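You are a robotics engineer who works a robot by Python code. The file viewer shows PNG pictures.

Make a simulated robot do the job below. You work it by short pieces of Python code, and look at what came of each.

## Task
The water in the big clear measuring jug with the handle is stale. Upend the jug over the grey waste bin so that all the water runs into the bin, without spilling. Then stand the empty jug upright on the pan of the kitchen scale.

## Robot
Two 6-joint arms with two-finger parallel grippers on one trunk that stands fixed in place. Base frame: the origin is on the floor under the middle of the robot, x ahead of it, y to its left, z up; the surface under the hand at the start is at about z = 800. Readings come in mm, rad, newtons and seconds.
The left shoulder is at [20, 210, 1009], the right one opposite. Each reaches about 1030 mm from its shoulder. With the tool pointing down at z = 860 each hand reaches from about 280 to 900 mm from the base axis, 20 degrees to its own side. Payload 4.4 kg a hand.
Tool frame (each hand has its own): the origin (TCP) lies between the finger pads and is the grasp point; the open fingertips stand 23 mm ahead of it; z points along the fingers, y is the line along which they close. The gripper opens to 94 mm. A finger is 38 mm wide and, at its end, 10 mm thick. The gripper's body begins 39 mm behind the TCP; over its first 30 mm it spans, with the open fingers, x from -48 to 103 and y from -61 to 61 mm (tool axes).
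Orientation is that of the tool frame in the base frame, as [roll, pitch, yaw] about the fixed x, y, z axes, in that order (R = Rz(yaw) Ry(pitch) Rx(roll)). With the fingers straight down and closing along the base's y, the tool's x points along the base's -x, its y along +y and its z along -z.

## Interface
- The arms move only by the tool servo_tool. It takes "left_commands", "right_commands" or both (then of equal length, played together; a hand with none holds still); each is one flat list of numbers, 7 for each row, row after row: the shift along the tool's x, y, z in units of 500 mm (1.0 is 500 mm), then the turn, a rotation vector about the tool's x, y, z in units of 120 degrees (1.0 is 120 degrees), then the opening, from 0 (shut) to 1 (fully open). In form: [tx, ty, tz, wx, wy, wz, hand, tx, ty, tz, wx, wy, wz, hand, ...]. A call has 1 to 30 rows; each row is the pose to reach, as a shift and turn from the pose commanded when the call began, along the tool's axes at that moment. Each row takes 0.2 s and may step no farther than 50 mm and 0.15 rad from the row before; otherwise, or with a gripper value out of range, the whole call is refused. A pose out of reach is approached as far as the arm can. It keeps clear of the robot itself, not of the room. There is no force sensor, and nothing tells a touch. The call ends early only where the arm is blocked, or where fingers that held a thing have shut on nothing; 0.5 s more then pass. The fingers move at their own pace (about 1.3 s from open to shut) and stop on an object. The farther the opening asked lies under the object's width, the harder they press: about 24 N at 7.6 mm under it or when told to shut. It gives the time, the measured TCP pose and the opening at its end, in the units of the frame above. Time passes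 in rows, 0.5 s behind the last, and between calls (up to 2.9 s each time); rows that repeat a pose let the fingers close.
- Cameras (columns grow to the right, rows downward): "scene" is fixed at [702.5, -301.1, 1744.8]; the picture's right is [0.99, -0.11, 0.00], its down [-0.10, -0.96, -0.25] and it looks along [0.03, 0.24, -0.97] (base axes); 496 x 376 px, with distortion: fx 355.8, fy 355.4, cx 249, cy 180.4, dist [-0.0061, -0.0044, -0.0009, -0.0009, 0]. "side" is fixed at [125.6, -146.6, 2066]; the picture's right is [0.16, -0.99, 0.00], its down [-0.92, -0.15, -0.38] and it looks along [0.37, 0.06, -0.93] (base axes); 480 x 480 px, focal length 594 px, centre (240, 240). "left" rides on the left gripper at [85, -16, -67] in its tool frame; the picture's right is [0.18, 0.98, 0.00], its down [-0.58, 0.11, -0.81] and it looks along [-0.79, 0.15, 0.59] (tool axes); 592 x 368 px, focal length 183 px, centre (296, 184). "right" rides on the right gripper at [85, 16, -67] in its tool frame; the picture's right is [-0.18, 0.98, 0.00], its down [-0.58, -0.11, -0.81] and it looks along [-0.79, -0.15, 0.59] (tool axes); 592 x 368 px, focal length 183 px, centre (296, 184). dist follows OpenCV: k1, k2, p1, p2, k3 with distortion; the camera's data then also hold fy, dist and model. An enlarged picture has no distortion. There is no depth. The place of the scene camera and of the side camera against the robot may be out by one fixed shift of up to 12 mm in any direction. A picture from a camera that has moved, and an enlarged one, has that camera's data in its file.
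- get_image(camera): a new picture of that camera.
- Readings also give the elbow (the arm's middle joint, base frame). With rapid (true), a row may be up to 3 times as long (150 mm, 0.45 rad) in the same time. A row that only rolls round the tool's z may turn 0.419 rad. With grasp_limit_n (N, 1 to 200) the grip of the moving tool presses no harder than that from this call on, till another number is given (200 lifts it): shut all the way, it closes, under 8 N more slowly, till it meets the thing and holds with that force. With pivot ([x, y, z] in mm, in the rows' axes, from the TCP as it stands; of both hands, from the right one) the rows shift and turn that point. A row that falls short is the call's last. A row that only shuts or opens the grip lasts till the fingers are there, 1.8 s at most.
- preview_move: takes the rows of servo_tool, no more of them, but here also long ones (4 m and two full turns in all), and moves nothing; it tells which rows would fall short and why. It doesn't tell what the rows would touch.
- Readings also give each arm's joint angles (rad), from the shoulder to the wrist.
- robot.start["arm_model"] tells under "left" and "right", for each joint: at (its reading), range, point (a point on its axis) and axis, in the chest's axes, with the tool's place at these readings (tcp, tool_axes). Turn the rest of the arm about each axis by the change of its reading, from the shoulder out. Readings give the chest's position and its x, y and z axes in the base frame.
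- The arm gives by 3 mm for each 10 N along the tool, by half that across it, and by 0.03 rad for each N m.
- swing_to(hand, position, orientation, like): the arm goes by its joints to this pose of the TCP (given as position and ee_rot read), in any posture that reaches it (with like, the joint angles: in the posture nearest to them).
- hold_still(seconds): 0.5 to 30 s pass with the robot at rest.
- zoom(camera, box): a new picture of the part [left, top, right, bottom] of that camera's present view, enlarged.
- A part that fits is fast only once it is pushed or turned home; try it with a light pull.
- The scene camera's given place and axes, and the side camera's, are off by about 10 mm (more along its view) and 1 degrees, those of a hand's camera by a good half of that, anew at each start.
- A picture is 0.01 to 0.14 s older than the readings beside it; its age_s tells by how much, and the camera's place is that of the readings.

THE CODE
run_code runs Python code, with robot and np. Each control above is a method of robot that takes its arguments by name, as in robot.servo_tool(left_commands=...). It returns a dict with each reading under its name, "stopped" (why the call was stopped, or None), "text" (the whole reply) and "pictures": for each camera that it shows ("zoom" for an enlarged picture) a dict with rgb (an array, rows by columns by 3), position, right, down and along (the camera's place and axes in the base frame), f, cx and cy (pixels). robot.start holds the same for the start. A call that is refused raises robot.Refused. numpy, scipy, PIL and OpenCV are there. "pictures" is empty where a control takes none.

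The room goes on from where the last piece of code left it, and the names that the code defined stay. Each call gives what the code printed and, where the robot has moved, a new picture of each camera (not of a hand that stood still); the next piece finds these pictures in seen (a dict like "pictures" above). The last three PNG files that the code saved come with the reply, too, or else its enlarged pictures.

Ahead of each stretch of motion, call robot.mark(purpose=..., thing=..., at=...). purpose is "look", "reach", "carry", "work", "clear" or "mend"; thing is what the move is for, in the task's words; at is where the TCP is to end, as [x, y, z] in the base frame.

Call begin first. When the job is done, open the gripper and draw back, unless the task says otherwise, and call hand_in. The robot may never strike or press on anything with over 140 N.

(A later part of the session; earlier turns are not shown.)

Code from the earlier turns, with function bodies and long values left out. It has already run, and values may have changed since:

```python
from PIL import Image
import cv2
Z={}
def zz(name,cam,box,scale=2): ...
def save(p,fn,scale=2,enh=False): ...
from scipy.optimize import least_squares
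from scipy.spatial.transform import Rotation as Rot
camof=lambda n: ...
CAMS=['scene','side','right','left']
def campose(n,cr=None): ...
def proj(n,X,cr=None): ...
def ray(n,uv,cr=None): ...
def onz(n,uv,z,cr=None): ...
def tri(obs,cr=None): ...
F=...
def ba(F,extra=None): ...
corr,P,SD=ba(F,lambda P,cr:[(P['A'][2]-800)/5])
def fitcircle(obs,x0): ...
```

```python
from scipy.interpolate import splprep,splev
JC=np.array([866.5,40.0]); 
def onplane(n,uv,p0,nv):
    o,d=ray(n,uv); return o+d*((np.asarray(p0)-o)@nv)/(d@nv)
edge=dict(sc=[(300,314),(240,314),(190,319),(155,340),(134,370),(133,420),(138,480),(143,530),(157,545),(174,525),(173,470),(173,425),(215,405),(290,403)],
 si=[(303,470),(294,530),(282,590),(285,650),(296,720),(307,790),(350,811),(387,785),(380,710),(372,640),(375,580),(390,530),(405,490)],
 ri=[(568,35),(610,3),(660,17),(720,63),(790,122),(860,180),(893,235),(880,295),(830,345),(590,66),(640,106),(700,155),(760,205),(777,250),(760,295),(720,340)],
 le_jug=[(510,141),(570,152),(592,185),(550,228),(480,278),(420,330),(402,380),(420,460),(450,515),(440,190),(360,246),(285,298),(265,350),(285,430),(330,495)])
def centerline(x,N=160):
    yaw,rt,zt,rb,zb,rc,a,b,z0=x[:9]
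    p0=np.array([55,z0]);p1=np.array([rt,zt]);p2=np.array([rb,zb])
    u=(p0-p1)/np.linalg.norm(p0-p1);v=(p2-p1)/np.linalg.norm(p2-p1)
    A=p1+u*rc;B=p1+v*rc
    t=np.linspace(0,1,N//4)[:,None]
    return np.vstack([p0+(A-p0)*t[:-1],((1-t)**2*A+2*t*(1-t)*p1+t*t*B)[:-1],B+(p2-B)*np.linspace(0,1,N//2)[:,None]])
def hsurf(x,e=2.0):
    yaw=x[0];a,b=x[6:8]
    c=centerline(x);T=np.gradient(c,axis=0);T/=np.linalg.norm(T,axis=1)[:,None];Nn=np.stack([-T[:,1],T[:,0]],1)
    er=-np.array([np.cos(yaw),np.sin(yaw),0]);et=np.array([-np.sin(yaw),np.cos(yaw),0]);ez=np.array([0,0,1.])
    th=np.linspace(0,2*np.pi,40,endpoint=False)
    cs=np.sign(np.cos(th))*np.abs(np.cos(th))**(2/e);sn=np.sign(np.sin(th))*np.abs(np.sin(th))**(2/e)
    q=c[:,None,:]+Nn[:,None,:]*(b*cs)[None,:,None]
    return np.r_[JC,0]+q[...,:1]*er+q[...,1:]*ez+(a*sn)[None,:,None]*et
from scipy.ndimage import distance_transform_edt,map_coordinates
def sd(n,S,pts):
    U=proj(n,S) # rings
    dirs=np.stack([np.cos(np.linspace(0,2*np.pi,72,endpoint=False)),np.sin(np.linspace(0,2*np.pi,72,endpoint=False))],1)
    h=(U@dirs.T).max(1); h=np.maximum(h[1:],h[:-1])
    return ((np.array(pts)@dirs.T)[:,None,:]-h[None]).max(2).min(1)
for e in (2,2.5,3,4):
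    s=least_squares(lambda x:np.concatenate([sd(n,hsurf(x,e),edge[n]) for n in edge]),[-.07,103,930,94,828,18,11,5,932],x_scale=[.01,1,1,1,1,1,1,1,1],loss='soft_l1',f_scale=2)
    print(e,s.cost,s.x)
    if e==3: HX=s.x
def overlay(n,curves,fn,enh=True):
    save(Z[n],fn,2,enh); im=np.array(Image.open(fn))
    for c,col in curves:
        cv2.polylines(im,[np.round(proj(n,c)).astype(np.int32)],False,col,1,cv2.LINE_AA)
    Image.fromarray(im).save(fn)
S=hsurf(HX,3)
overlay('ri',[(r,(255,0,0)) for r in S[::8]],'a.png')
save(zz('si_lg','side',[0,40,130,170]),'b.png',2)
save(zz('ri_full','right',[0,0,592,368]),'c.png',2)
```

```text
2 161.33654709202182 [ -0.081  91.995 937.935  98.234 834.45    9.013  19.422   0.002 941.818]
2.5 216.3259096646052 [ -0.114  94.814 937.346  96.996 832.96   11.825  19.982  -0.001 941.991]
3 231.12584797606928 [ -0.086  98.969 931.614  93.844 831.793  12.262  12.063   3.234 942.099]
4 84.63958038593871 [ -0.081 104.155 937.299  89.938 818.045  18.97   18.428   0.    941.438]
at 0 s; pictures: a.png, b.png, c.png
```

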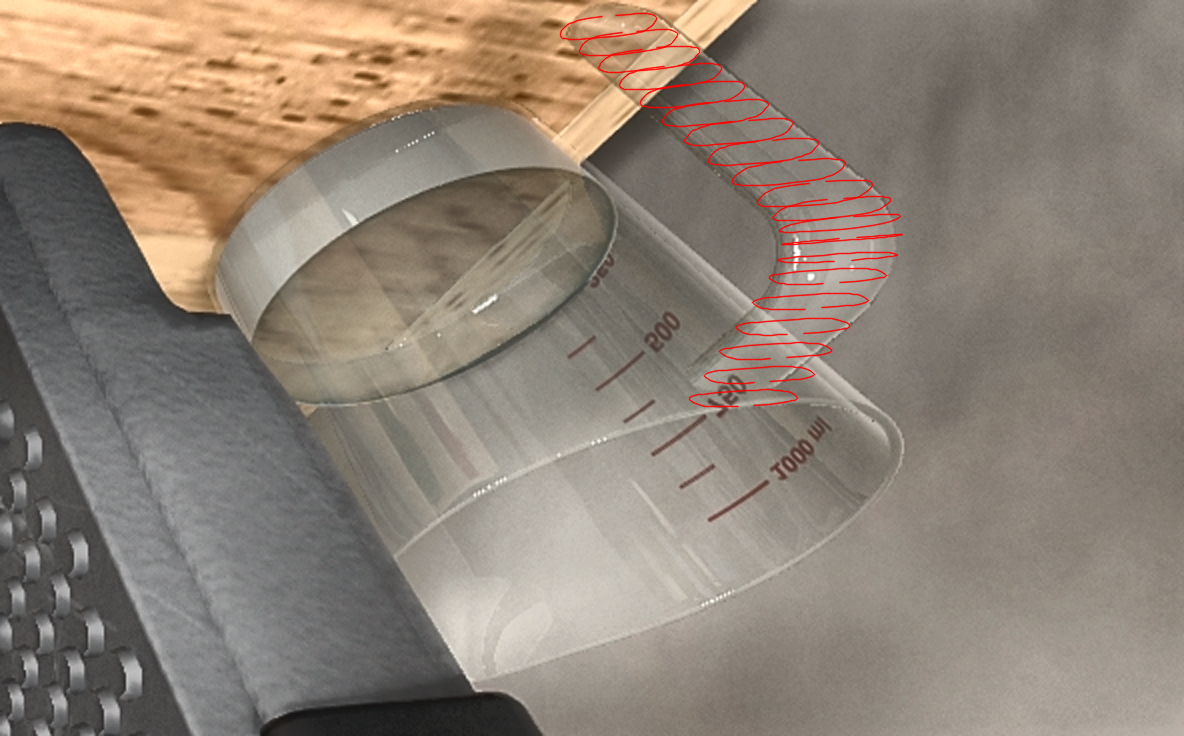

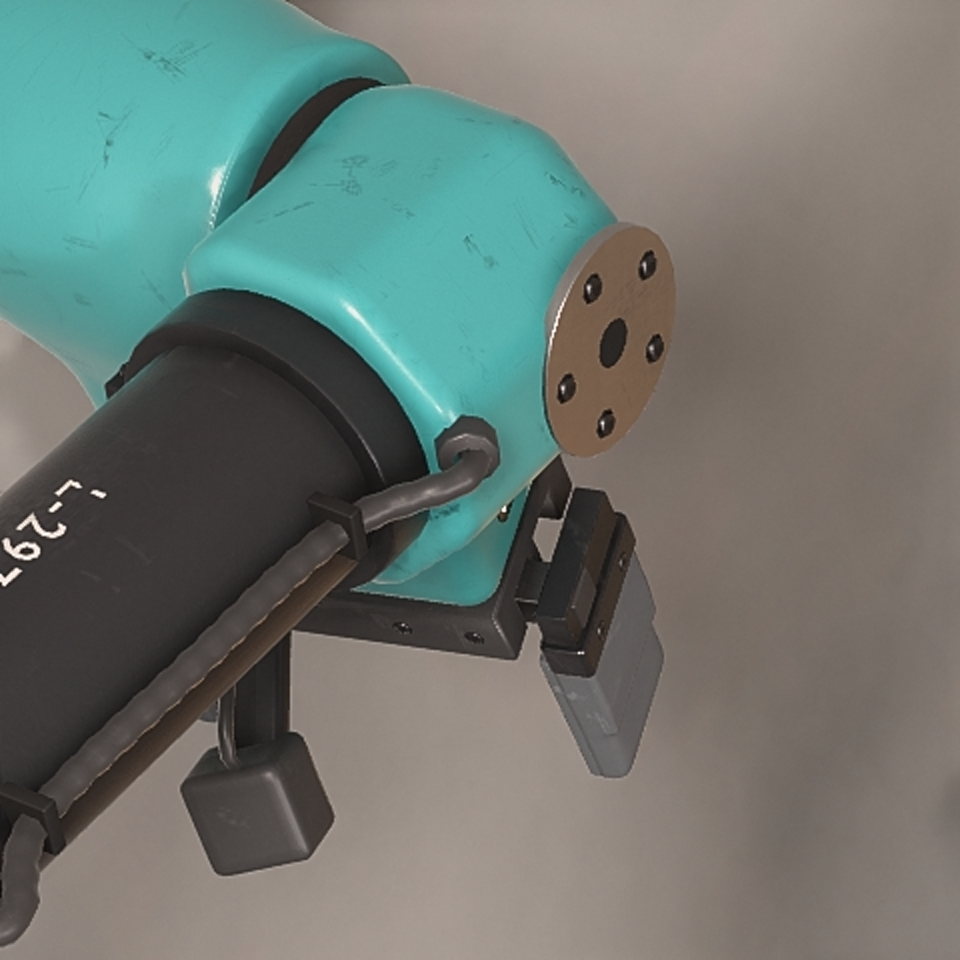

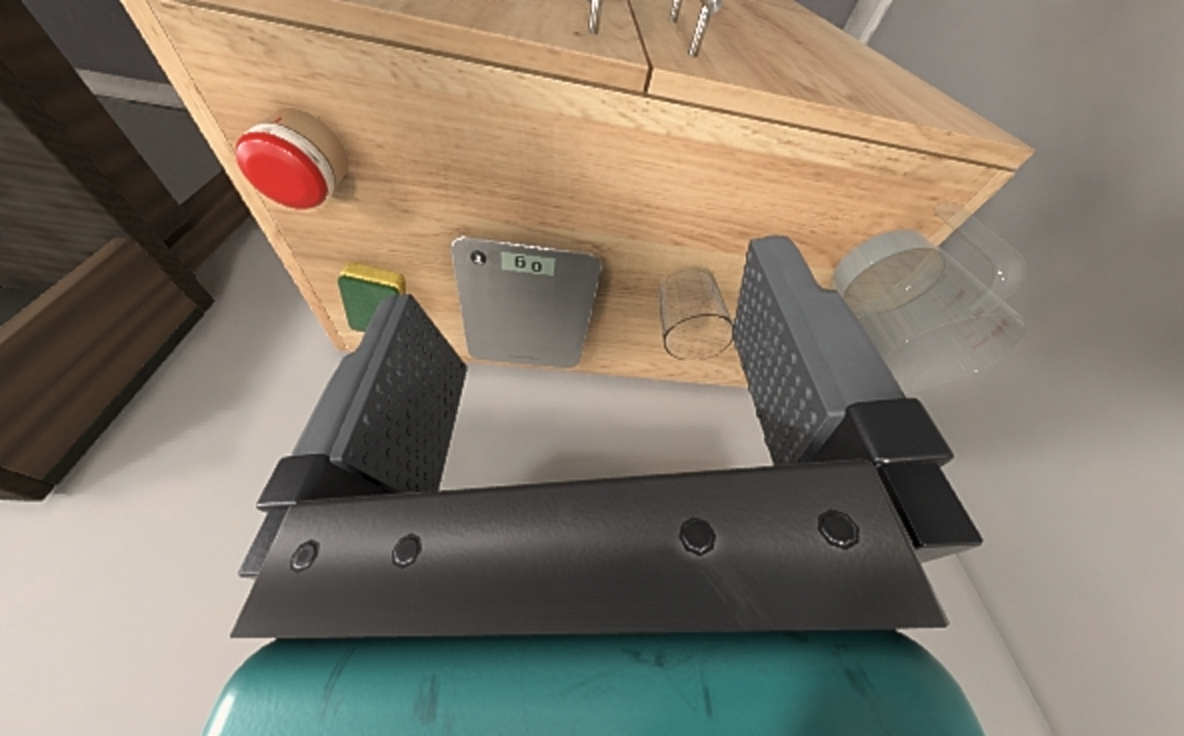

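```python
from scipy.spatial import ConvexHull
def sd(n,S,pts):
    U=proj(n,S); pts=np.array(pts,float); out=[]
    for i in range(len(U)-1):
        h=ConvexHull(np.vstack([U[i],U[i+1]])).equations
        out.append((pts@h[:,:2].T+h[:,2]).max(1))
    return np.min(out,0)
def sd2(n,S,pts):
    U=proj(n,S); lo=U.reshape(-1,2).min(0)-40; hi=U.reshape(-1,2).max(0)+40; lo=np.floor(lo)
    m=np.zeros((int(hi[1]-lo[1])*2,int(hi[0]-lo[0])*2),np.uint8)
    for i in range(len(U)-1):
        cv2.fillConvexPoly(m,cv2.convexHull(np.round((np.vstack([U[i],U[i+1]])-lo)*2*16).astype(np.int32)),1,8,4)
    d=cv2.distanceTransform(1-m,cv2.DIST_L2,5)-cv2.distanceTransform(m,cv2.DIST_L2,5)
    q=(np.array(pts)-lo)*2
    return map_coordinates(d,[q[:,1],q[:,0]],order=1,mode='nearest').astype(float)/2
for e in (2,3,4):
    f=lambda x:np.concatenate([sd2(n,hsurf(x,e)[np.r_[0:80:4,-1]],edge[n]) for n in edge])
    st=np.array([.005,.5,.5,.5,.5,1,.4,.4,.5])
    J=lambda x:np.stack([(f(x+st*v)-f(x-st*v))/(2*st@v) for v in np.eye(9)],1)
    s=least_squares(f,[-.08,100,931,94,830,18,11,4,938],J,x_scale=st,loss='soft_l1',f_scale=2,max_nfev=25)
    print(e,s.cost,s.x)
    if e==3: HX=s.x
def T_of(r,h='right'):
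    T=np.eye(4);T[:3,:3]=Rot.from_euler('xyz',r[h+'_ee_rot']).as_matrix();T[:3,3]=r[h+'_position'];return T
T0=T_of(robot.start)
tl=lambda X:T0[:3,:3].T@(X-T0[:3,3])
def tp(uv,ax,v): return tl(onplane('ri_full',uv,T0[:3,3]+T0[:3,ax]*v,T0[:3,ax]))
print('pad',[tp(u,1,-47) for u in [(410,295),(467,366),(341,461),(440,490)]],[tp(u,1,47) for u in [(751,241),(731,337),(828,415)]])
print('finger side',[tp(u,0,19) for u in [(751,241),(788,238),(817,285),(838,291),(905,398),(846,410)]])
for xx in (24,28,32): print('rail',xx,[tp(u,0,xx) for u in [(291,506),(873,461),(231,636),(948,626)]])
print('glass',fitcircle(dict(sc_all=[(453,337),(497,295),(538,338),(497,379)],si_all=[(407,335),(455,293),(498,310)],ri_full=[(662,340),(700,314),(690,360),(725,349)]),[850,-200,900,35]))
print('scale',[onz('ri_scale',u,824) for u in [(204,112),(867,195),(757,687),(283,645)]], onz('si_scale',(672,240),824))
print('wall floor',[onz('sc_bin',u,0) for u in [(0,121),(990,338)]],[onz('si_bin',u,0) for u in [(0,950),(625,0)]])
print('shelf',[onz('si_all',u,1086) for u in [(418,68),(955,300)]])
print('cab',[onz('si_all',u,801) for u in [(287,90),(914,896)]])
print('jar',tri(dict(si_all=(876,697),ri_full=(282,168),sc_all=(291,738))))
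```

```text
2 168.1121204197227 [ -0.085  98.637 939.905  94.585 835.64   26.618  11.548   4.636 938.368]
3 193.04987012153333 [ -0.084  98.868 939.548  94.399 834.494  26.63   10.962   4.214 938.219]
4 208.38922999429946 [ -0.085  99.19  939.518  94.016 832.544  27.792  10.807   3.664 938.228]
pad [array([ 27.196, -47.   ,   8.633]), array([ -7.227, -47.   ,   9.524]), array([ 27.041, -47.   , -39.039]), array([ -8.767, -47.   , -33.38 ])] [array([18.833, 47.   , 20.155]), array([-23.478,  47.   ,  21.531]), array([ 18.623,  47.   , -34.227])]
finger side [array([19.   , 46.918, 19.938]), array([19.   , 56.185, 18.796]), array([19.   , 56.828, -0.286]), array([19.   , 60.396, -3.138]), array([ 19.   ,  60.825, -32.351]), array([ 19.   ,  50.199, -33.717])]
rail 24 [array([ 24.   , -57.288, -46.243]), array([ 24.   ,  47.828, -45.484]), array([ 24.   , -57.127, -66.831]), array([ 24.   ,  47.249, -66.723])]
rail 28 [array([ 28.   , -52.7  , -47.614]), array([ 28.   ,  45.642, -46.904]), array([ 28.   , -52.55 , -66.876]), array([ 28.   ,  45.101, -66.775])]
rail 32 [array([ 32.   , -48.112, -48.985]), array([ 32.   ,  43.457, -48.324]), array([ 32.   , -47.972, -66.92 ]), array([ 32.   ,  42.952, -66.826])]
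glass (array([ 856.753, -190.09 ,  894.655,   40.991]), np.float64(1.1691199817016624))
scale [array([ 721.497, -444.01 ,  824.   ]), array([ 775.765, -286.709,  824.   ]), array([ 982.169, -360.183,  824.   ]), array([ 925.631, -520.663,  824.   ])] [ 928.094 -519.903  824.   ]
wall floor [array([105.949, 579.43 ,   0.   ]), array([642.113, 385.099,   0.   ])] [array([239.554, 530.678,   0.   ]), array([646.834, 382.591,   0.   ])]
shelf [array([ 951.971, -129.724, 1086.   ]), array([ 818.27, -505.92, 1086.  ])]
cab [array([1148.971,   -9.818,  801.   ]), array([ 491.235, -582.784,  801.   ])]
jar (array([ 619.155, -529.187,  860.004]), [3.3, 1.8, 3.2])
at 0 s; pictures: none, as the robot has not moved
```

```python
AM=robot.start['arm_model']; CH=np.array(robot.start['chest position'])
def fkall(q,h='right'):
    m=AM[h];T=np.eye(4);T[:3,3]=CH;Ts=[]
    for i in range(7):
        a=np.array(m['axis'][i]);p=np.array(m['point'][i]);D=np.eye(4)
        if np.linalg.norm(a)>0:
            R=cv2.Rodrigues(a/np.linalg.norm(a)*(q[i]-m['at'][i]))[0];D[:3,:3]=R;D[:3,3]=p-R@p
        T=T@D;Ts.append(T)
    E=np.eye(4);E[:3,:3]=np.array(m['tool_axes']).T;E[:3,3]=m['tcp']
    return Ts,T@E
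IDX=[0,1,3,4,5,6]
def ik(T,q0,h='right'):
    rg=np.array(AM[h]['range'])[IDX]
    def f(x):
        q=np.zeros(7);q[IDX]=x;E=fkall(q,h)[1]
        return np.r_[E[:3,3]-T[:3,3],200*Rot.from_matrix(T[:3,:3].T@E[:3,:3]).as_rotvec()]
    s=least_squares(f,np.clip(np.array(q0)[IDX],rg[:,0]+1e-4,rg[:,1]-1e-4),bounds=(rg[:,0],rg[:,1]),xtol=1e-6,ftol=1e-6)
    q=np.zeros(7);q[IDX]=s.x;return q,np.linalg.norm(s.fun)
def cyl(p,a,s0,s1,r,n=5,m=20):
    a=np.array(a,float);a/=np.linalg.norm(a);u=np.cross(a,[.3,.5,.8]);u/=np.linalg.norm(u);v=np.cross(a,u)
    th=np.linspace(0,2*np.pi,m)
    return np.array([np.array(p)+a*s+r*(np.outer(np.cos(th),u)+np.outer(np.sin(th),v)) for s in np.linspace(s0,s1,n)])
m=AM['right'];pt=np.array(m['point']);ax=np.array(m['axis'])
LINKS=[(4,cyl(pt[5],ax[5],5,82,45,4)),(5,cyl(pt[5],ax[5],-80,0,55,4)),(5,cyl(pt[5],ax[6],30,70,45,2)),(3,cyl(pt[5],ax[4],-190,-60,38,4)),(3,cyl(pt[5],ax[4],-380,-190,58,4)),(1,cyl(pt[3],ax[3],-85,85,70,4))]
q0=np.array(robot.start['right_joint angles'])
Ts,E=fkall(q0)
tr=lambda T,X:X@T[:3,:3].T+T[:3,3]
cur=[(r,col) for (i,c),col in zip(LINKS,[(255,0,0),(255,255,0),(0,0,255),(255,0,255),(255,255,255),(255,128,0)]) for r in tr(Ts[i],c)]
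zz('sc_arm','scene',[0,130,260,330]);zz('si_arm','side',[130,130,480,480])
overlay('sc_arm',cur,'a.png',False);overlay('si_arm',cur,'b.png',False)
```

```text
at 0 s; pictures: a.png, b.png
```

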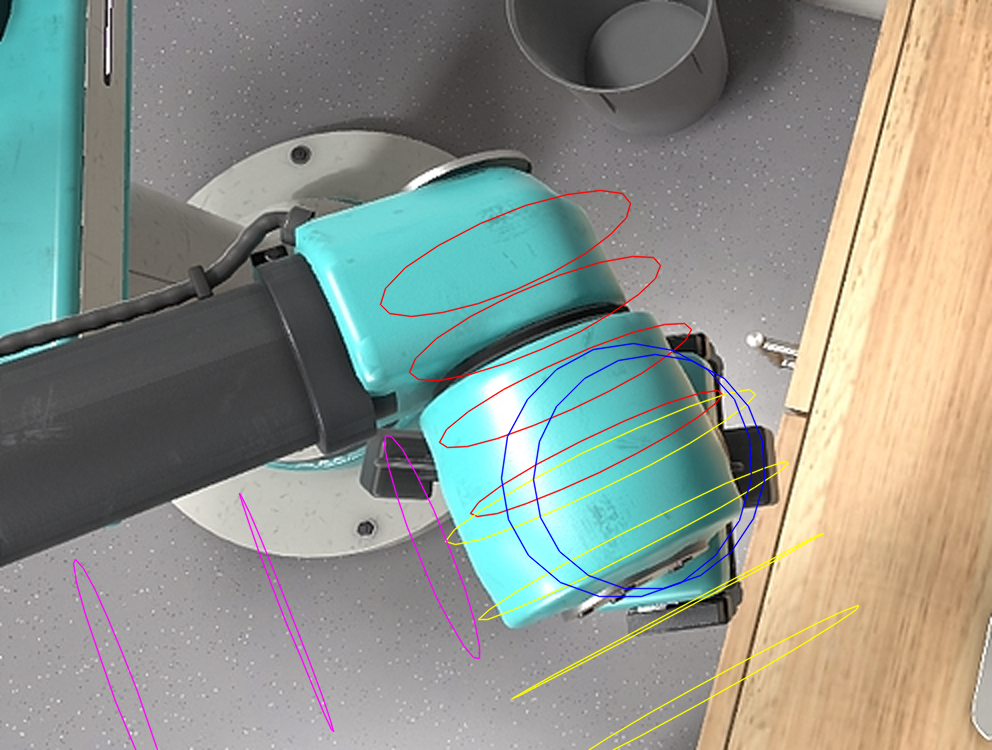

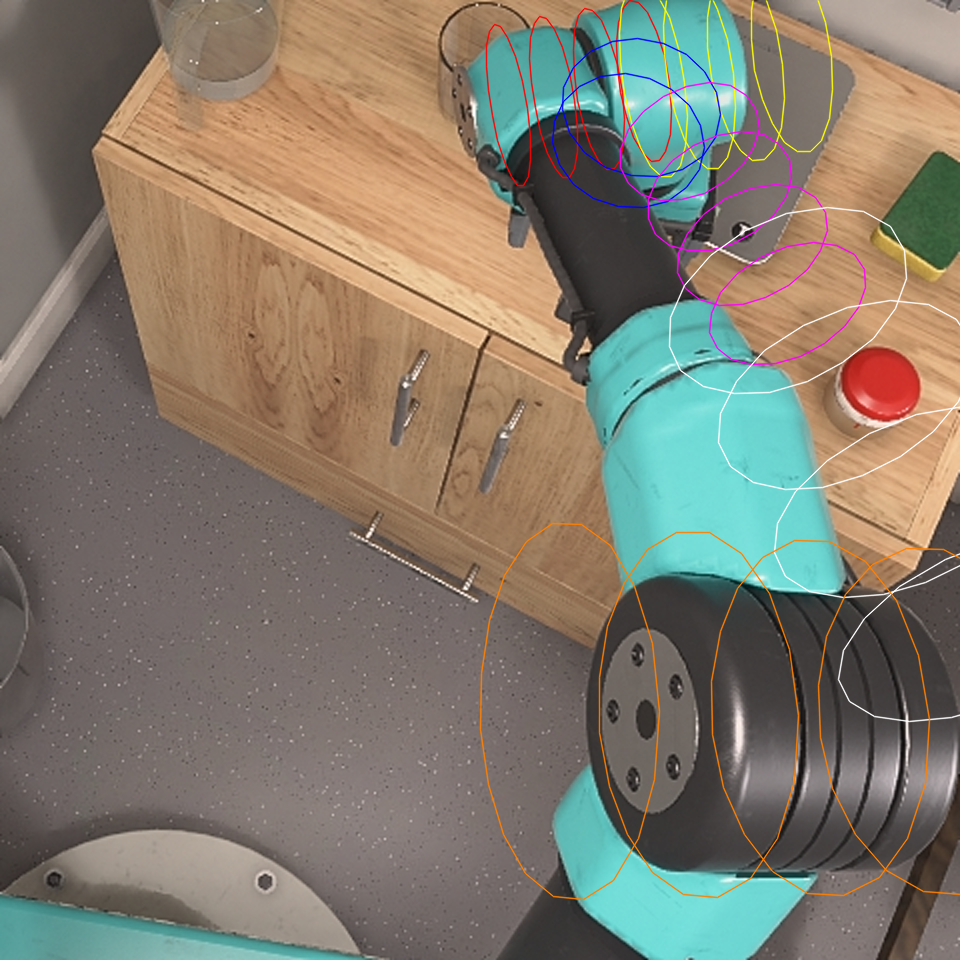

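```python
off=(pt[4]-pt[5])@ax[5];W=pt[5]+off*ax[5];print(off)
E0=np.eye(4);E0[:3,:3]=np.array(m['tool_axes']).T;E0[:3,3]=m['tcp']
def box(x,y,z,n=4): return np.stack(np.meshgrid(np.linspace(*x,n),np.linspace(*y,n),np.linspace(*z,n)),-1).reshape(-1,3)
LINKS={'w1':(4,cyl(pt[5],ax[5],40,108,44,4)),'w2':(5,cyl(pt[5],ax[5],-42,40,50,4)),'w3':(5,cyl(pt[5],ax[6],30,70,45,2)),
 'fa':(3,cyl(W,ax[4],-190,-30,42,6)),'fb':(3,cyl(W,ax[4],-380,-190,58,6)),'el':(1,cyl(pt[3],ax[3],-70,60,65,4)),
 'body':(6,tr(E0,box((-48,36),(-48,48),(-105,-45)))),'cam':(6,tr(E0,box((70,104),(-2,34),(-90,-55),3))),'fing':(6,tr(E0,box((-19,19),(-29,29),(-45,23),3)))}
u_=np.array([np.cos(np.radians(-20.1)),np.sin(np.radians(-20.1))]);v_=np.array([-u_[1],u_[0]])
def sdbox(X,o,ur,vr,zr):
    q=np.c_[(X[:,:2]-o)@u_,(X[:,:2]-o)@v_,X[:,2]];lo=np.array([ur[0],vr[0],zr[0]]);hi=np.array([ur[1],vr[1],zr[1]])
    d=np.maximum(lo-q,q-hi);return np.linalg.norm(np.maximum(d,0),axis=1)+np.minimum(d.max(1),0)
def sdcyl(X,c,r,z0,z1):
    d=np.c_[np.linalg.norm(X[:,:2]-c,axis=1)-r,np.maximum(z0-X[:,2],X[:,2]-z1)];return np.linalg.norm(np.maximum(d,0),axis=1)+np.minimum(d.max(1),0)
Bc=P['B'][:2];BIN=np.array([413.3,324.8])
OBS={'cab':lambda X:sdbox(X,Bc,(0,425),(-765,0),(0,801)),'pulls':lambda X:sdbox(X,Bc,(-40,0),(-470,-290),(0,770)),
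 'glass':lambda X:sdcyl(X,np.array([857,-190]),42,801,896),'jar':lambda X:sdcyl(X,np.array([619,-529]),38,801,865),
 'scale':lambda X:sdbox(X,np.array([775.8,-286.7]),(0,219),(-168,0),(801,824)),
 'shelf':lambda X:sdbox(X,np.array([952,-130]),(-15,160),(-700,0),(1080,1500)),
 'wall':lambda X:-(X[:,:2]-np.array([642,385]))@v_,'back':lambda X:425-(X[:,:2]-Bc)@u_,
 'bin':lambda X:sdcyl(X,BIN,122,0,265),'lhand':lambda X:sdcyl(X,np.array([675,289]),100,1088,1400),'trunk':lambda X:sdcyl(X,np.zeros(2),130,0,900)}
def clear(q,extra=None,skip=(),top=3):
    Ts,E=fkall(q);o=[]
    L={k:tr(Ts[i],c.reshape(-1,3)) for k,(i,c) in LINKS.items()}
    if extra is not None: L['jug']=tr(E,extra)
    for k,X in L.items():
        for n,f in OBS.items():
            if (k,n) not in skip:o.append((round(float(f(X).min())),k,n))
    return sorted(o)[:top]
def Rz(a): return Rot.from_euler('z',a,degrees=True).as_matrix()
def Ry(a): return Rot.from_euler('y',a,degrees=True).as_matrix()
def Rx(a): return Rot.from_euler('x',a,degrees=True).as_matrix()
def mk(R,p): T=np.eye(4);T[:3,:3]=R;T[:3,3]=p;return T
inv=np.linalg.inv
# jug frame: origin base centre, x to the spout, z up
TJ0=mk(Rz(-4.6),[866.5,40,801])
def grasp(phi,h=84,zh=6,r=96.6,slope=2.5):
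    R=np.array([[0,0,1],[1,0,0],[0,1,0]],float).T
    R=Ry(-slope)@Rx(-phi)@R
    return mk(R,np.array([-r,0,h])-zh*R[:,2])
for phi in (0,10,20,30):
    T=TJ0@grasp(phi)
    for seed in (q0,[0,.9,0,1.2,-1.5,1.5,-1],[0,.9,0,1.2,1.5,1.5,1],[0,.9,0,1.2,-1.5,-1.5,1],[0,.9,0,1.2,1.5,1.5,-2],[0,.9,0,1.2,-1.5,-1.5,-1]):
        q,e=ik(T,seed)
        if e<1: print(phi,T[:3,3],q,clear(q))
```

```text
70.58062999999997
0 [769.73   41.767 885.   ] [-0.057  1.26   0.     0.956  1.367  1.253  0.91 ] [(10, 'w2', 'glass'), (15, 'w1', 'glass'), (21, 'w2', 'cab')]
0 [769.73   41.767 885.   ] [-0.03   1.221  0.     1.39  -1.656 -1.214 -2.648] [(-9, 'w1', 'cab'), (10, 'w2', 'glass'), (21, 'w2', 'cab')]
0 [769.73   41.767 885.   ] [-0.057  1.26   0.     0.956  1.367  1.253  0.91 ] [(10, 'w2', 'glass'), (15, 'w1', 'glass'), (21, 'w2', 'cab')]
0 [769.73   41.767 885.   ] [-0.057  1.26   0.     0.956  1.367  1.253  0.91 ] [(10, 'w2', 'glass'), (15, 'w1', 'glass'), (21, 'w2', 'cab')]
0 [769.73   41.767 885.   ] [-0.03   1.221  0.     1.39  -1.656 -1.214 -2.648] [(-9, 'w1', 'cab'), (10, 'w2', 'glass'), (21, 'w2', 'cab')]
10 [769.692  41.861 886.041] [-0.089  1.21   0.     0.992  1.225  1.131  0.989] [(28, 'w2', 'glass'), (42, 'w1', 'glass'), (44, 'body', 'cab')]
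10 [769.692  41.861 886.041] [-0.038  1.172  0.     1.413 -1.758 -1.062 -2.578] [(16, 'w2', 'glass'), (19, 'w1', 'cab'), (44, 'body', 'cab')]
10 [769.692  41.861 886.041] [-0.089  1.21   0.     0.992  1.225  1.131  0.989] [(28, 'w2', 'glass'), (42, 'w1', 'glass'), (44, 'body', 'cab')]
10 [769.692  41.861 886.041] [-0.089  1.21   0.     0.992  1.225  1.131  0.989] [(28, 'w2', 'glass'), (42, 'w1', 'glass'), (44, 'body', 'cab')]
10 [769.692  41.861 886.041] [-0.038  1.172  0.     1.413 -1.758 -1.062 -2.578] [(16, 'w2', 'glass'), (19, 'w1', 'cab'), (44, 'body', 'cab')]
20 [769.67   42.134 887.05 ] [-0.128  1.169  0.     1.021  1.062  1.019  1.099] [(44, 'w2', 'glass'), (54, 'body', 'cab'), (59, 'fing', 'cab')]
20 [769.67   42.134 887.05 ] [-0.051  1.132  0.     1.419 -1.89  -0.921 -2.471] [(46, 'w1', 'cab'), (46, 'w2', 'glass'), (54, 'body', 'cab')]
20 [769.67   42.134 887.05 ] [-0.128  1.169  0.     1.021  1.062  1.019  1.099] [(44, 'w2', 'glass'), (54, 'body', 'cab'), (59, 'fing', 'cab')]
20 [769.67   42.134 887.05 ] [-0.128  1.169  0.     1.021  1.062  1.019  1.099] [(44, 'w2', 'glass'), (54, 'body', 'cab'), (59, 'fing', 'cab')]
20 [769.67   42.134 887.05 ] [-0.051  1.132  0.     1.419 -1.89  -0.921 -2.471] [(46, 'w1', 'cab'), (46, 'w2', 'glass'), (54, 'body', 'cab')]
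30 [769.664  42.578 887.997] [-0.173  1.137  0.     1.044  0.875  0.925  1.243] [(56, 'w2', 'glass'), (58, 'fing', 'cab'), (66, 'body', 'cab')]
30 [769.664  42.578 887.997] [-0.066  1.104  0.     1.405 -2.072 -0.802 -2.312] [(58, 'fing', 'cab'), (66, 'body', 'cab'), (68, 'w2', 'glass')]
30 [769.664  42.578 887.997] [-0.173  1.137  0.     1.044  0.875  0.925  1.243] [(56, 'w2', 'glass'), (58, 'fing', 'cab'), (66, 'body', 'cab')]
30 [769.664  42.578 887.997] [-0.173  1.137  0.     1.044  0.875  0.925  1.243] [(56, 'w2', 'glass'), (58, 'fing', 'cab'), (66, 'body', 'cab')]
30 [769.664  42.578 887.997] [-0.066  1.104  0.     1.405 -2.072 -0.802 -2.312] [(58, 'fing', 'cab'), (66, 'body', 'cab'), (68, 'w2', 'glass')]
at 0 s; pictures: none, as the robot has not moved
```

```python
G=grasp(15)
th=np.linspace(0,2*np.pi,24,endpoint=False)
JP=np.vstack([np.c_[(49.4+10.6*h/146)*np.cos(th),(49.4+10.6*h/146)*np.sin(th),np.full(24,h)] for h in np.linspace(0,146,7)]+[[[72,0,146],[-98,0,28],[-103,0,120]]])
SP=np.array([72,0,146.])
# capacity against tilt
g=np.stack(np.meshgrid(np.arange(-60,60,2.)+1,np.arange(-60,60,2.)+1,np.arange(3,146,2.)+1),-1).reshape(-1,3)
g=g[np.hypot(g[:,0],g[:,1])<47.6+10.6*g[:,2]/146]
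for t in range(55,95,5):
    up=Ry(t)[2];print(t,[(g@up<np.array([r,0,146])@up).sum()*8e-3 for r in (58,71)])
qg,_=ik(TJ0@G,q0);print(qg)
def pourT(psi,t,back,z):
    R=Rz(psi)@Ry(t);s=np.r_[BIN,z]-back*Rz(psi)[:,0]
    return mk(R,s-R@SP)
for psi in (-5,-20,-35,-50):
    q=qg.copy();q[4]=2.2;print('psi',psi)
    for t,b,z in [(0,30,600),(30,30,450),(60,30,345),(90,20,305),(120,25,305),(150,40,320),(165,45,335),(180,50,350)]:
        T=pourT(psi,t,b,z)@G;q,e=ik(T,q);print(t,T[:3,3].round(),q,round(e,1),clear(q,tr(inv(G),JP)))
SC=np.array([851.3,-402.9])
for psi in (-5,-20,-35,-50):
    T=mk(Rz(psi),np.r_[SC+10*u_,824])@G;q,e=ik(T,qg);print(psi,T[:3,3],q,e,clear(q,tr(inv(G),JP),top=6))
```

```text
55 [np.float64(507.904), np.float64(359.392)]
60 [np.float64(391.32800000000003), np.float64(247.008)]
65 [np.float64(284.448), np.float64(152.048)]
70 [np.float64(188.88), np.float64(76.784)]
75 [np.float64(108.24000000000001), np.float64(23.408)]
80 [np.float64(43.984), np.float64(0.256)]
85 [np.float64(2.912), np.float64(0.0)]
90 [np.float64(0.0), np.float64(0.0)]
[-0.107  1.188  0.     1.007  1.146  1.073  1.04 ]
psi -5
0 [215. 336. 540.] [-0.655  1.904  0.     1.678  2.484  1.294 -0.411] 0.0 [(64, 'w2', 'trunk'), (102, 'jug', 'wall'), (121, 'w3', 'trunk')]
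30 [207. 337. 482.] [-0.591  2.022  0.     1.468  2.268  1.195  0.191] 0.0 [(70, 'jug', 'bin'), (76, 'w2', 'trunk'), (100, 'jug', 'wall')]
60 [247. 334. 461.] [-0.493  2.059  0.     1.271  1.997  1.15   0.877] 1.9 [(45, 'jug', 'bin'), (95, 'jug', 'wall'), (127, 'w2', 'trunk')]
90 [333. 326. 474.] [-0.391  2.052  0.     1.061  1.765  1.209  1.622] 0.0 [(40, 'jug', 'bin'), (82, 'jug', 'wall'), (132, 'fing', 'wall')]
120 [420. 318. 481.] [-0.313  2.059  0.     0.856  1.677  1.282  2.319] 9.8 [(47, 'jug', 'bin'), (80, 'jug', 'wall'), (109, 'fing', 'wall')]
150 [488. 312. 457.] [-0.25   2.059  0.     0.764  1.703  1.244  2.898] 44.7 [(84, 'jug', 'bin'), (96, 'jug', 'wall'), (102, 'fing', 'wall')]
165 [515. 310. 437.] [-0.219  2.059  0.     0.798  1.814  1.205  3.002] 68.1 [(93, 'jug', 'wall'), (100, 'jug', 'bin'), (101, 'cam', 'bin')]
180 [531. 309. 410.] [-0.197  2.059  0.     0.877  1.983  1.157  3.002] 102.8 [(78, 'jug', 'wall'), (89, 'cam', 'bin'), (103, 'jug', 'bin')]
psi -20
0 [225. 387. 540.] [-0.833  1.923  0.     1.636  2.862  1.386 -0.317] 2.7 [(75, 'jug', 'wall'), (96, 'w2', 'trunk'), (114, 'fing', 'wall')]
30 [217. 390. 482.] [-0.76   2.05   0.     1.434  2.669  1.299  0.22 ] 0.0 [(70, 'jug', 'bin'), (75, 'jug', 'wall'), (94, 'w2', 'trunk')]
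60 [255. 376. 461.] [-0.605  2.059  0.     1.318  2.39   1.204  0.789] 14.6 [(52, 'jug', 'bin'), (78, 'jug', 'wall'), (114, 'fing', 'wall')]
90 [336. 347. 474.] [-0.423  2.059  0.     1.154  2.108  1.231  1.431] 5.2 [(44, 'jug', 'bin'), (77, 'jug', 'wall'), (114, 'fing', 'wall')]
120 [418. 317. 481.] [-0.295  2.059  0.     0.99   1.961  1.286  2.084] 6.5 [(44, 'jug', 'bin'), (79, 'jug', 'wall'), (115, 'fing', 'wall')]
150 [483. 293. 457.] [-0.204  2.059  0.     0.895  1.941  1.268  2.665] 33.7 [(77, 'jug', 'bin'), (93, 'jug', 'wall'), (103, 'cam', 'bin')]
165 [507. 284. 437.] [-0.169  2.059  0.     0.875  1.964  1.235  2.929] 50.9 [(92, 'jug', 'wall'), (94, 'cam', 'bin'), (104, 'jug', 'bin')]
180 [523. 279. 410.] [-0.144  2.059  0.     0.932  2.088  1.207  3.002] 75.7 [(86, 'cam', 'bin'), (86, 'jug', 'wall'), (112, 'jug', 'bin')]
psi -35
0 [247. 434. 540.] [-0.827  1.948  0.     1.477  2.862  1.314 -0.224] 52.2 [(35, 'jug', 'wall'), (67, 'fing', 'wall'), (127, 'cam', 'wall')]
30 [241. 438. 482.] [-0.836  2.059  0.     1.33   2.862  1.261  0.297] 25.3 [(41, 'jug', 'wall'), (61, 'fing', 'wall'), (70, 'jug', 'bin')]
60 [273. 416. 461.] [-0.737  2.059  0.     1.324  2.779  1.256  0.776] 24.4 [(50, 'jug', 'wall'), (59, 'jug', 'bin'), (70, 'fing', 'wall')]
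90 [344. 366. 474.] [-0.491  2.059  0.     1.238  2.462  1.302  1.3  ] 15.1 [(52, 'jug', 'bin'), (52, 'jug', 'wall'), (97, 'fing', 'wall')]
120 [416. 316. 481.] [-0.308  2.059  0.     1.127  2.267  1.36   1.872] 10.4 [(47, 'jug', 'bin'), (62, 'jug', 'wall'), (119, 'fing', 'wall')]
150 [472. 277. 457.] [-0.181  2.059  0.     1.047  2.202  1.354  2.431] 31.3 [(75, 'jug', 'bin'), (81, 'jug', 'wall'), (102, 'cam', 'bin')]
165 [494. 261. 437.] [-0.135  2.059  0.     1.027  2.208  1.331  2.697] 46.4 [(90, 'cam', 'bin'), (90, 'jug', 'wall'), (101, 'jug', 'bin')]
180 [507. 252. 410.] [-0.102  2.059  0.     1.026  2.237  1.29   2.947] 66.1 [(84, 'cam', 'bin'), (96, 'jug', 'wall'), (112, 'fb', 'pulls')]
psi -50
0 [281. 473. 540.] [-0.806  1.976  0.     1.307  2.862  1.212 -0.143] 98.0 [(-7, 'jug', 'wall'), (21, 'fing', 'wall'), (83, 'body', 'wall')]
30 [276. 479. 482.] [-0.813  2.059  0.     1.193  2.862  1.134  0.381] 72.3 [(-2, 'jug', 'wall'), (16, 'fing', 'wall'), (71, 'jug', 'bin')]
60 [302. 449. 461.] [-0.746  2.059  0.     1.24   2.862  1.203  0.826] 49.6 [(14, 'jug', 'wall'), (38, 'fing', 'wall'), (59, 'jug', 'bin')]
90 [357. 383. 474.] [-0.592  2.059  0.     1.29   2.825  1.393  1.252] 24.3 [(21, 'jug', 'wall'), (59, 'jug', 'bin'), (74, 'fing', 'wall')]
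120 [413. 316. 481.] [-0.362  2.059  0.     1.248  2.586  1.488  1.739] 18.8 [(40, 'jug', 'wall'), (53, 'jug', 'bin'), (115, 'fing', 'wall')]
150 [458. 263. 457.] [-0.197  2.059  0.     1.202  2.477  1.499  2.254] 36.9 [(71, 'jug', 'wall'), (79, 'jug', 'bin'), (107, 'cam', 'bin')]
165 [475. 243. 437.] [-0.136  2.059  0.     1.188  2.466  1.484  2.513] 50.8 [(87, 'jug', 'wall'), (95, 'cam', 'bin'), (103, 'jug', 'bin')]
180 [485. 230. 410.] [-0.096  2.059  0.     1.186  2.486  1.449  2.77 ] 70.1 [(87, 'cam', 'bin'), (100, 'jug', 'wall'), (110, 'fb', 'pulls')]
-5 [ 763.886 -403.685  909.551] [0.407 1.172 0.    0.544 0.918 1.721 1.196] 1.6852420211132394e-11 [(0, 'jug', 'scale'), (12, 'w1', 'shelf'), (23, 'jug', 'cab'), (28, 'fa', 'shelf'), (50, 'body', 'scale'), (51, 'cam', 'shelf')]
-20 [ 767.871 -378.72   909.551] [0.396 1.022 0.    0.901 1.02  1.359 1.096] 4.564611442191742e-13 [(0, 'jug', 'scale'), (23, 'jug', 'cab'), (30, 'w1', 'shelf'), (50, 'body', 'scale'), (54, 'fa', 'shelf'), (56, 'body', 'jar')]
-35 [ 778.181 -355.638  909.551] [0.373 0.941 0.    1.115 1.195 1.055 1.001] 1.8407798638874498e-13 [(0, 'jug', 'scale'), (23, 'jug', 'cab'), (42, 'w2', 'jar'), (50, 'body', 'scale'), (58, 'w1', 'shelf'), (60, 'fing', 'scale')]
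-50 [ 794.114 -336.01   909.551] [0.344 0.9   0.    1.251 1.455 0.796 0.851] 4.415404860344913e-13 [(0, 'jug', 'scale'), (23, 'jug', 'cab'), (42, 'w2', 'jar'), (51, 'body', 'scale'), (60, 'fing', 'scale'), (72, 'body', 'cab')]
at 0 s; pictures: none, as the robot has not moved
```

```python
from scipy.spatial.transform import Slerp
from scipy.interpolate import PchipInterpolator
Tcmd=mk(np.diag([-1.,1,-1]),T0[:3,3])
def rows(poses,hand):
    hand=np.broadcast_to(hand,len(poses));o=[]
    for T,h in zip(poses,hand):
        D=inv(Tcmd)@T;o+=list(D[:3,3]/500)+list(Rot.from_matrix(D[:3,:3]).as_rotvec()/np.radians(120))+[h]
    return [float(v) for v in o]
def steps(poses,T=None):
    L=[Tcmd if T is None else T]+list(poses)
    return np.array([[np.linalg.norm(b[:3,3]-a[:3,3]),Rot.from_matrix(a[:3,:3].T@b[:3,:3]).magnitude()] for a,b in zip(L,L[1:])])
def go(poses,hand,**k):
    global Tcmd,last
    last=robot.servo_tool(right_commands=rows(poses,hand),**k);Tcmd=poses[-1].copy()
    D=inv(Tcmd)@T_of(last)
    print(last['stopped'],last['time'],last['right_position'],last['right_gripper_width'],last['right_joint angles'],'err',D[:3,3],Rot.from_matrix(D[:3,:3]).as_rotvec())
    return last
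def bez(Ps,s):
    Ps=np.array(Ps,float)
    while len(Ps)>1:Ps=Ps[:-1]*(1-s)+Ps[1:]*s
    return Ps[0]
sm=lambda s:s*s*(3-2*s)
def slerp(A,B,s): return A@Rot.from_rotvec(s*Rot.from_matrix(A.T@B).as_rotvec()).as_matrix()
def check(poses,q,extra=None,skip=(),every=1):
    for i,T in enumerate(poses):
        q,e=ik(T,q)
        if i%every==0 or i==len(poses)-1: print(i,T[:3,3].round(),q,round(e,1),clear(q,extra,skip))
    return q
Tg=TJ0@G;Tpre=Tg@mk(np.eye(3),[0,0,-55])
OBS['jug0']=lambda X:np.minimum(sdcyl(X,JC,60,801,947),sdcyl(X,np.array([770,47.7]),12,825,942))
N=22
path1=[mk(slerp(Tcmd[:3,:3],Tpre[:3,:3],sm(s)),bez([Tcmd[:3,3],Tpre[:3,3]-110*Tpre[:3,2]+[0,0,20],Tpre[:3,3]],sm(s))) for s in np.arange(1,N+1)/N]
print(steps(path1).max(0));check(path1,q0)
hand1=np.interp(np.arange(N),[0,14],[1,32/94])
print(robot.preview_move(right_commands=rows(path1,hand1))['text'])
```

```text
[26.908  0.135]
0 [ 609. -268. 1101.] [-0.172  0.439  0.     1.668 -0.374  1.131  0.359] 0.0 [(193, 'w2', 'shelf'), (197, 'body', 'shelf'), (214, 'w3', 'shelf')]
1 [ 614. -263. 1096.] [-0.171  0.46   0.     1.645 -0.348  1.141  0.37 ] 0.0 [(186, 'w2', 'shelf'), (193, 'body', 'shelf'), (208, 'w3', 'shelf')]
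2 [ 622. -254. 1088.] [-0.169  0.492  0.     1.608 -0.307  1.157  0.386] 0.0 [(176, 'w2', 'shelf'), (186, 'body', 'shelf'), (198, 'w3', 'shelf')]
3 [ 632. -244. 1077.] [-0.165  0.534  0.     1.559 -0.253  1.179  0.409] 0.0 [(163, 'w2', 'shelf'), (178, 'body', 'shelf'), (186, 'w3', 'shelf')]
4 [ 644. -230. 1064.] [-0.16   0.584  0.     1.5   -0.187  1.206  0.438] 0.0 [(147, 'w2', 'shelf'), (169, 'body', 'shelf'), (173, 'w3', 'shelf')]
5 [ 657. -216. 1050.] [-0.153  0.639  0.     1.433 -0.111  1.236  0.474] 0.0 [(131, 'w2', 'shelf'), (158, 'w3', 'shelf'), (160, 'body', 'shelf')]
6 [ 670. -199. 1035.] [-0.145  0.698  0.     1.361 -0.029  1.267  0.516] 0.0 [(116, 'w2', 'shelf'), (144, 'w3', 'shelf'), (151, 'body', 'shelf')]
7 [ 684. -182. 1020.] [-0.135  0.757  0.     1.288  0.06   1.296  0.565] 0.0 [(100, 'w2', 'shelf'), (130, 'w3', 'shelf'), (136, 'body', 'shelf')]
8 [ 697. -164. 1005.] [-0.125  0.816  0.     1.216  0.153  1.322  0.619] 0.0 [(87, 'w2', 'shelf'), (118, 'w3', 'shelf'), (121, 'body', 'shelf')]
9 [ 709. -146.  990.] [-0.114  0.872  0.     1.15   0.249  1.34   0.679] 0.0 [(77, 'w2', 'shelf'), (106, 'w1', 'shelf'), (108, 'w3', 'shelf')]
10 [ 721. -129.  976.] [-0.103  0.923  0.     1.094  0.347  1.349  0.741] 0.0 [(70, 'w2', 'shelf'), (94, 'w1', 'shelf'), (100, 'w3', 'shelf')]
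11 [ 731. -111.  962.] [-0.092  0.968  0.     1.049  0.445  1.346  0.802] 0.0 [(68, 'w2', 'shelf'), (83, 'body', 'glass'), (85, 'w1', 'shelf')]
12 [739. -95. 950.] [-0.083  1.007  0.     1.018  0.542  1.333  0.859] 0.0 [(68, 'body', 'glass'), (70, 'w2', 'shelf'), (79, 'w1', 'shelf')]
13 [746. -79. 939.] [-0.074  1.039  0.     1.     0.636  1.31   0.909] 0.0 [(59, 'body', 'glass'), (70, 'w2', 'shelf'), (73, 'fing', 'jug0')]
14 [752. -64. 930.] [-0.067  1.064  0.     0.994  0.728  1.281  0.95 ] 0.0 [(49, 'body', 'glass'), (58, 'fing', 'jug0'), (61, 'w3', 'glass')]
15 [757. -51. 922.] [-0.061  1.083  0.     0.998  0.814  1.247  0.981] 0.0 [(38, 'body', 'glass'), (46, 'fing', 'jug0'), (49, 'w2', 'glass')]
16 [760. -40. 915.] [-0.057  1.098  0.     1.008  0.895  1.214  1.003] 0.0 [(28, 'body', 'glass'), (36, 'fing', 'jug0'), (37, 'w2', 'glass')]
17 [762. -30. 910.] [-0.054  1.109  0.     1.022  0.967  1.183  1.017] 0.0 [(24, 'body', 'glass'), (28, 'fing', 'jug0'), (32, 'w2', 'glass')]
18 [763. -22. 906.] [-0.052  1.116  0.     1.036  1.029  1.157  1.024] 0.0 [(22, 'fing', 'jug0'), (28, 'body', 'glass'), (33, 'w2', 'glass')]
19 [764. -16. 903.] [-0.05   1.121  0.     1.049  1.077  1.137  1.027] 0.0 [(19, 'fing', 'jug0'), (32, 'w2', 'glass'), (34, 'body', 'glass')]
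20 [765. -12. 901.] [-0.05   1.124  0.     1.057  1.107  1.124  1.028] 0.0 [(17, 'fing', 'jug0'), (32, 'w2', 'glass'), (37, 'w3', 'glass')]
21 [765. -11. 901.] [-0.049  1.125  0.     1.06   1.118  1.12   1.028] 0.0 [(16, 'fing', 'jug0'), (33, 'w2', 'glass'), (38, 'w3', 'glass')]
every row is in reach
at 0 s; pictures: scene, side
```

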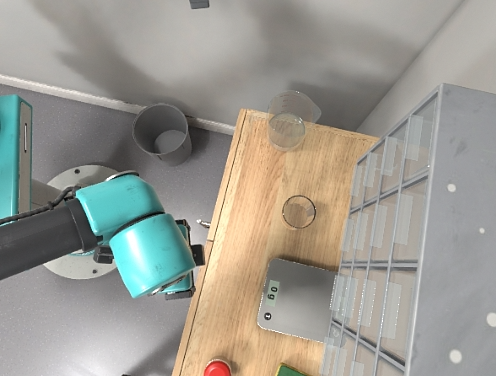

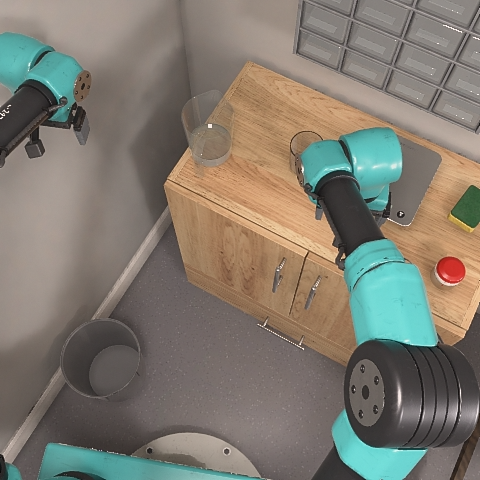

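```python
path1=[mk(slerp(Tcmd[:3,:3],Tpre[:3,:3],sm(s)),bez([Tcmd[:3,3],Tpre[:3,3]-80*Tpre[:3,2]+[-30,0,30],Tpre[:3,3]],sm(s))) for s in np.arange(1,N+1)/N]
q=q0;mn=[]
for T in path1:
    q,e=ik(T,q);mn.append(clear(q,skip=[('fing','jug0')],top=1)[0])
print(min(mn));assert min(mn)[0]>25
robot.mark(purpose='reach',thing='handle of the measuring jug',at=Tg[:3,3].tolist())
go(path1,hand1)
save(zz('ri2','right',[150,0,450,230]),'a.png',2,True)
save(zz('sc2','scene',[225,80,335,180]),'b.png',2,True)
save(zz('si2','side',[165,85,285,205]),'c.png',2,True)
```

```text
(30, 'body', 'glass')
None 4.8 [766.1, -12.5, 902.2] 31.8 [-0.051, 1.124, 0.0, 1.059, 1.115, 1.122, 1.03] err [ 0.939  1.483 -1.765] [ 0.002 -0.001 -0.003]
at 5 s; pictures: scene, right, side, a.png, b.png, c.png
```

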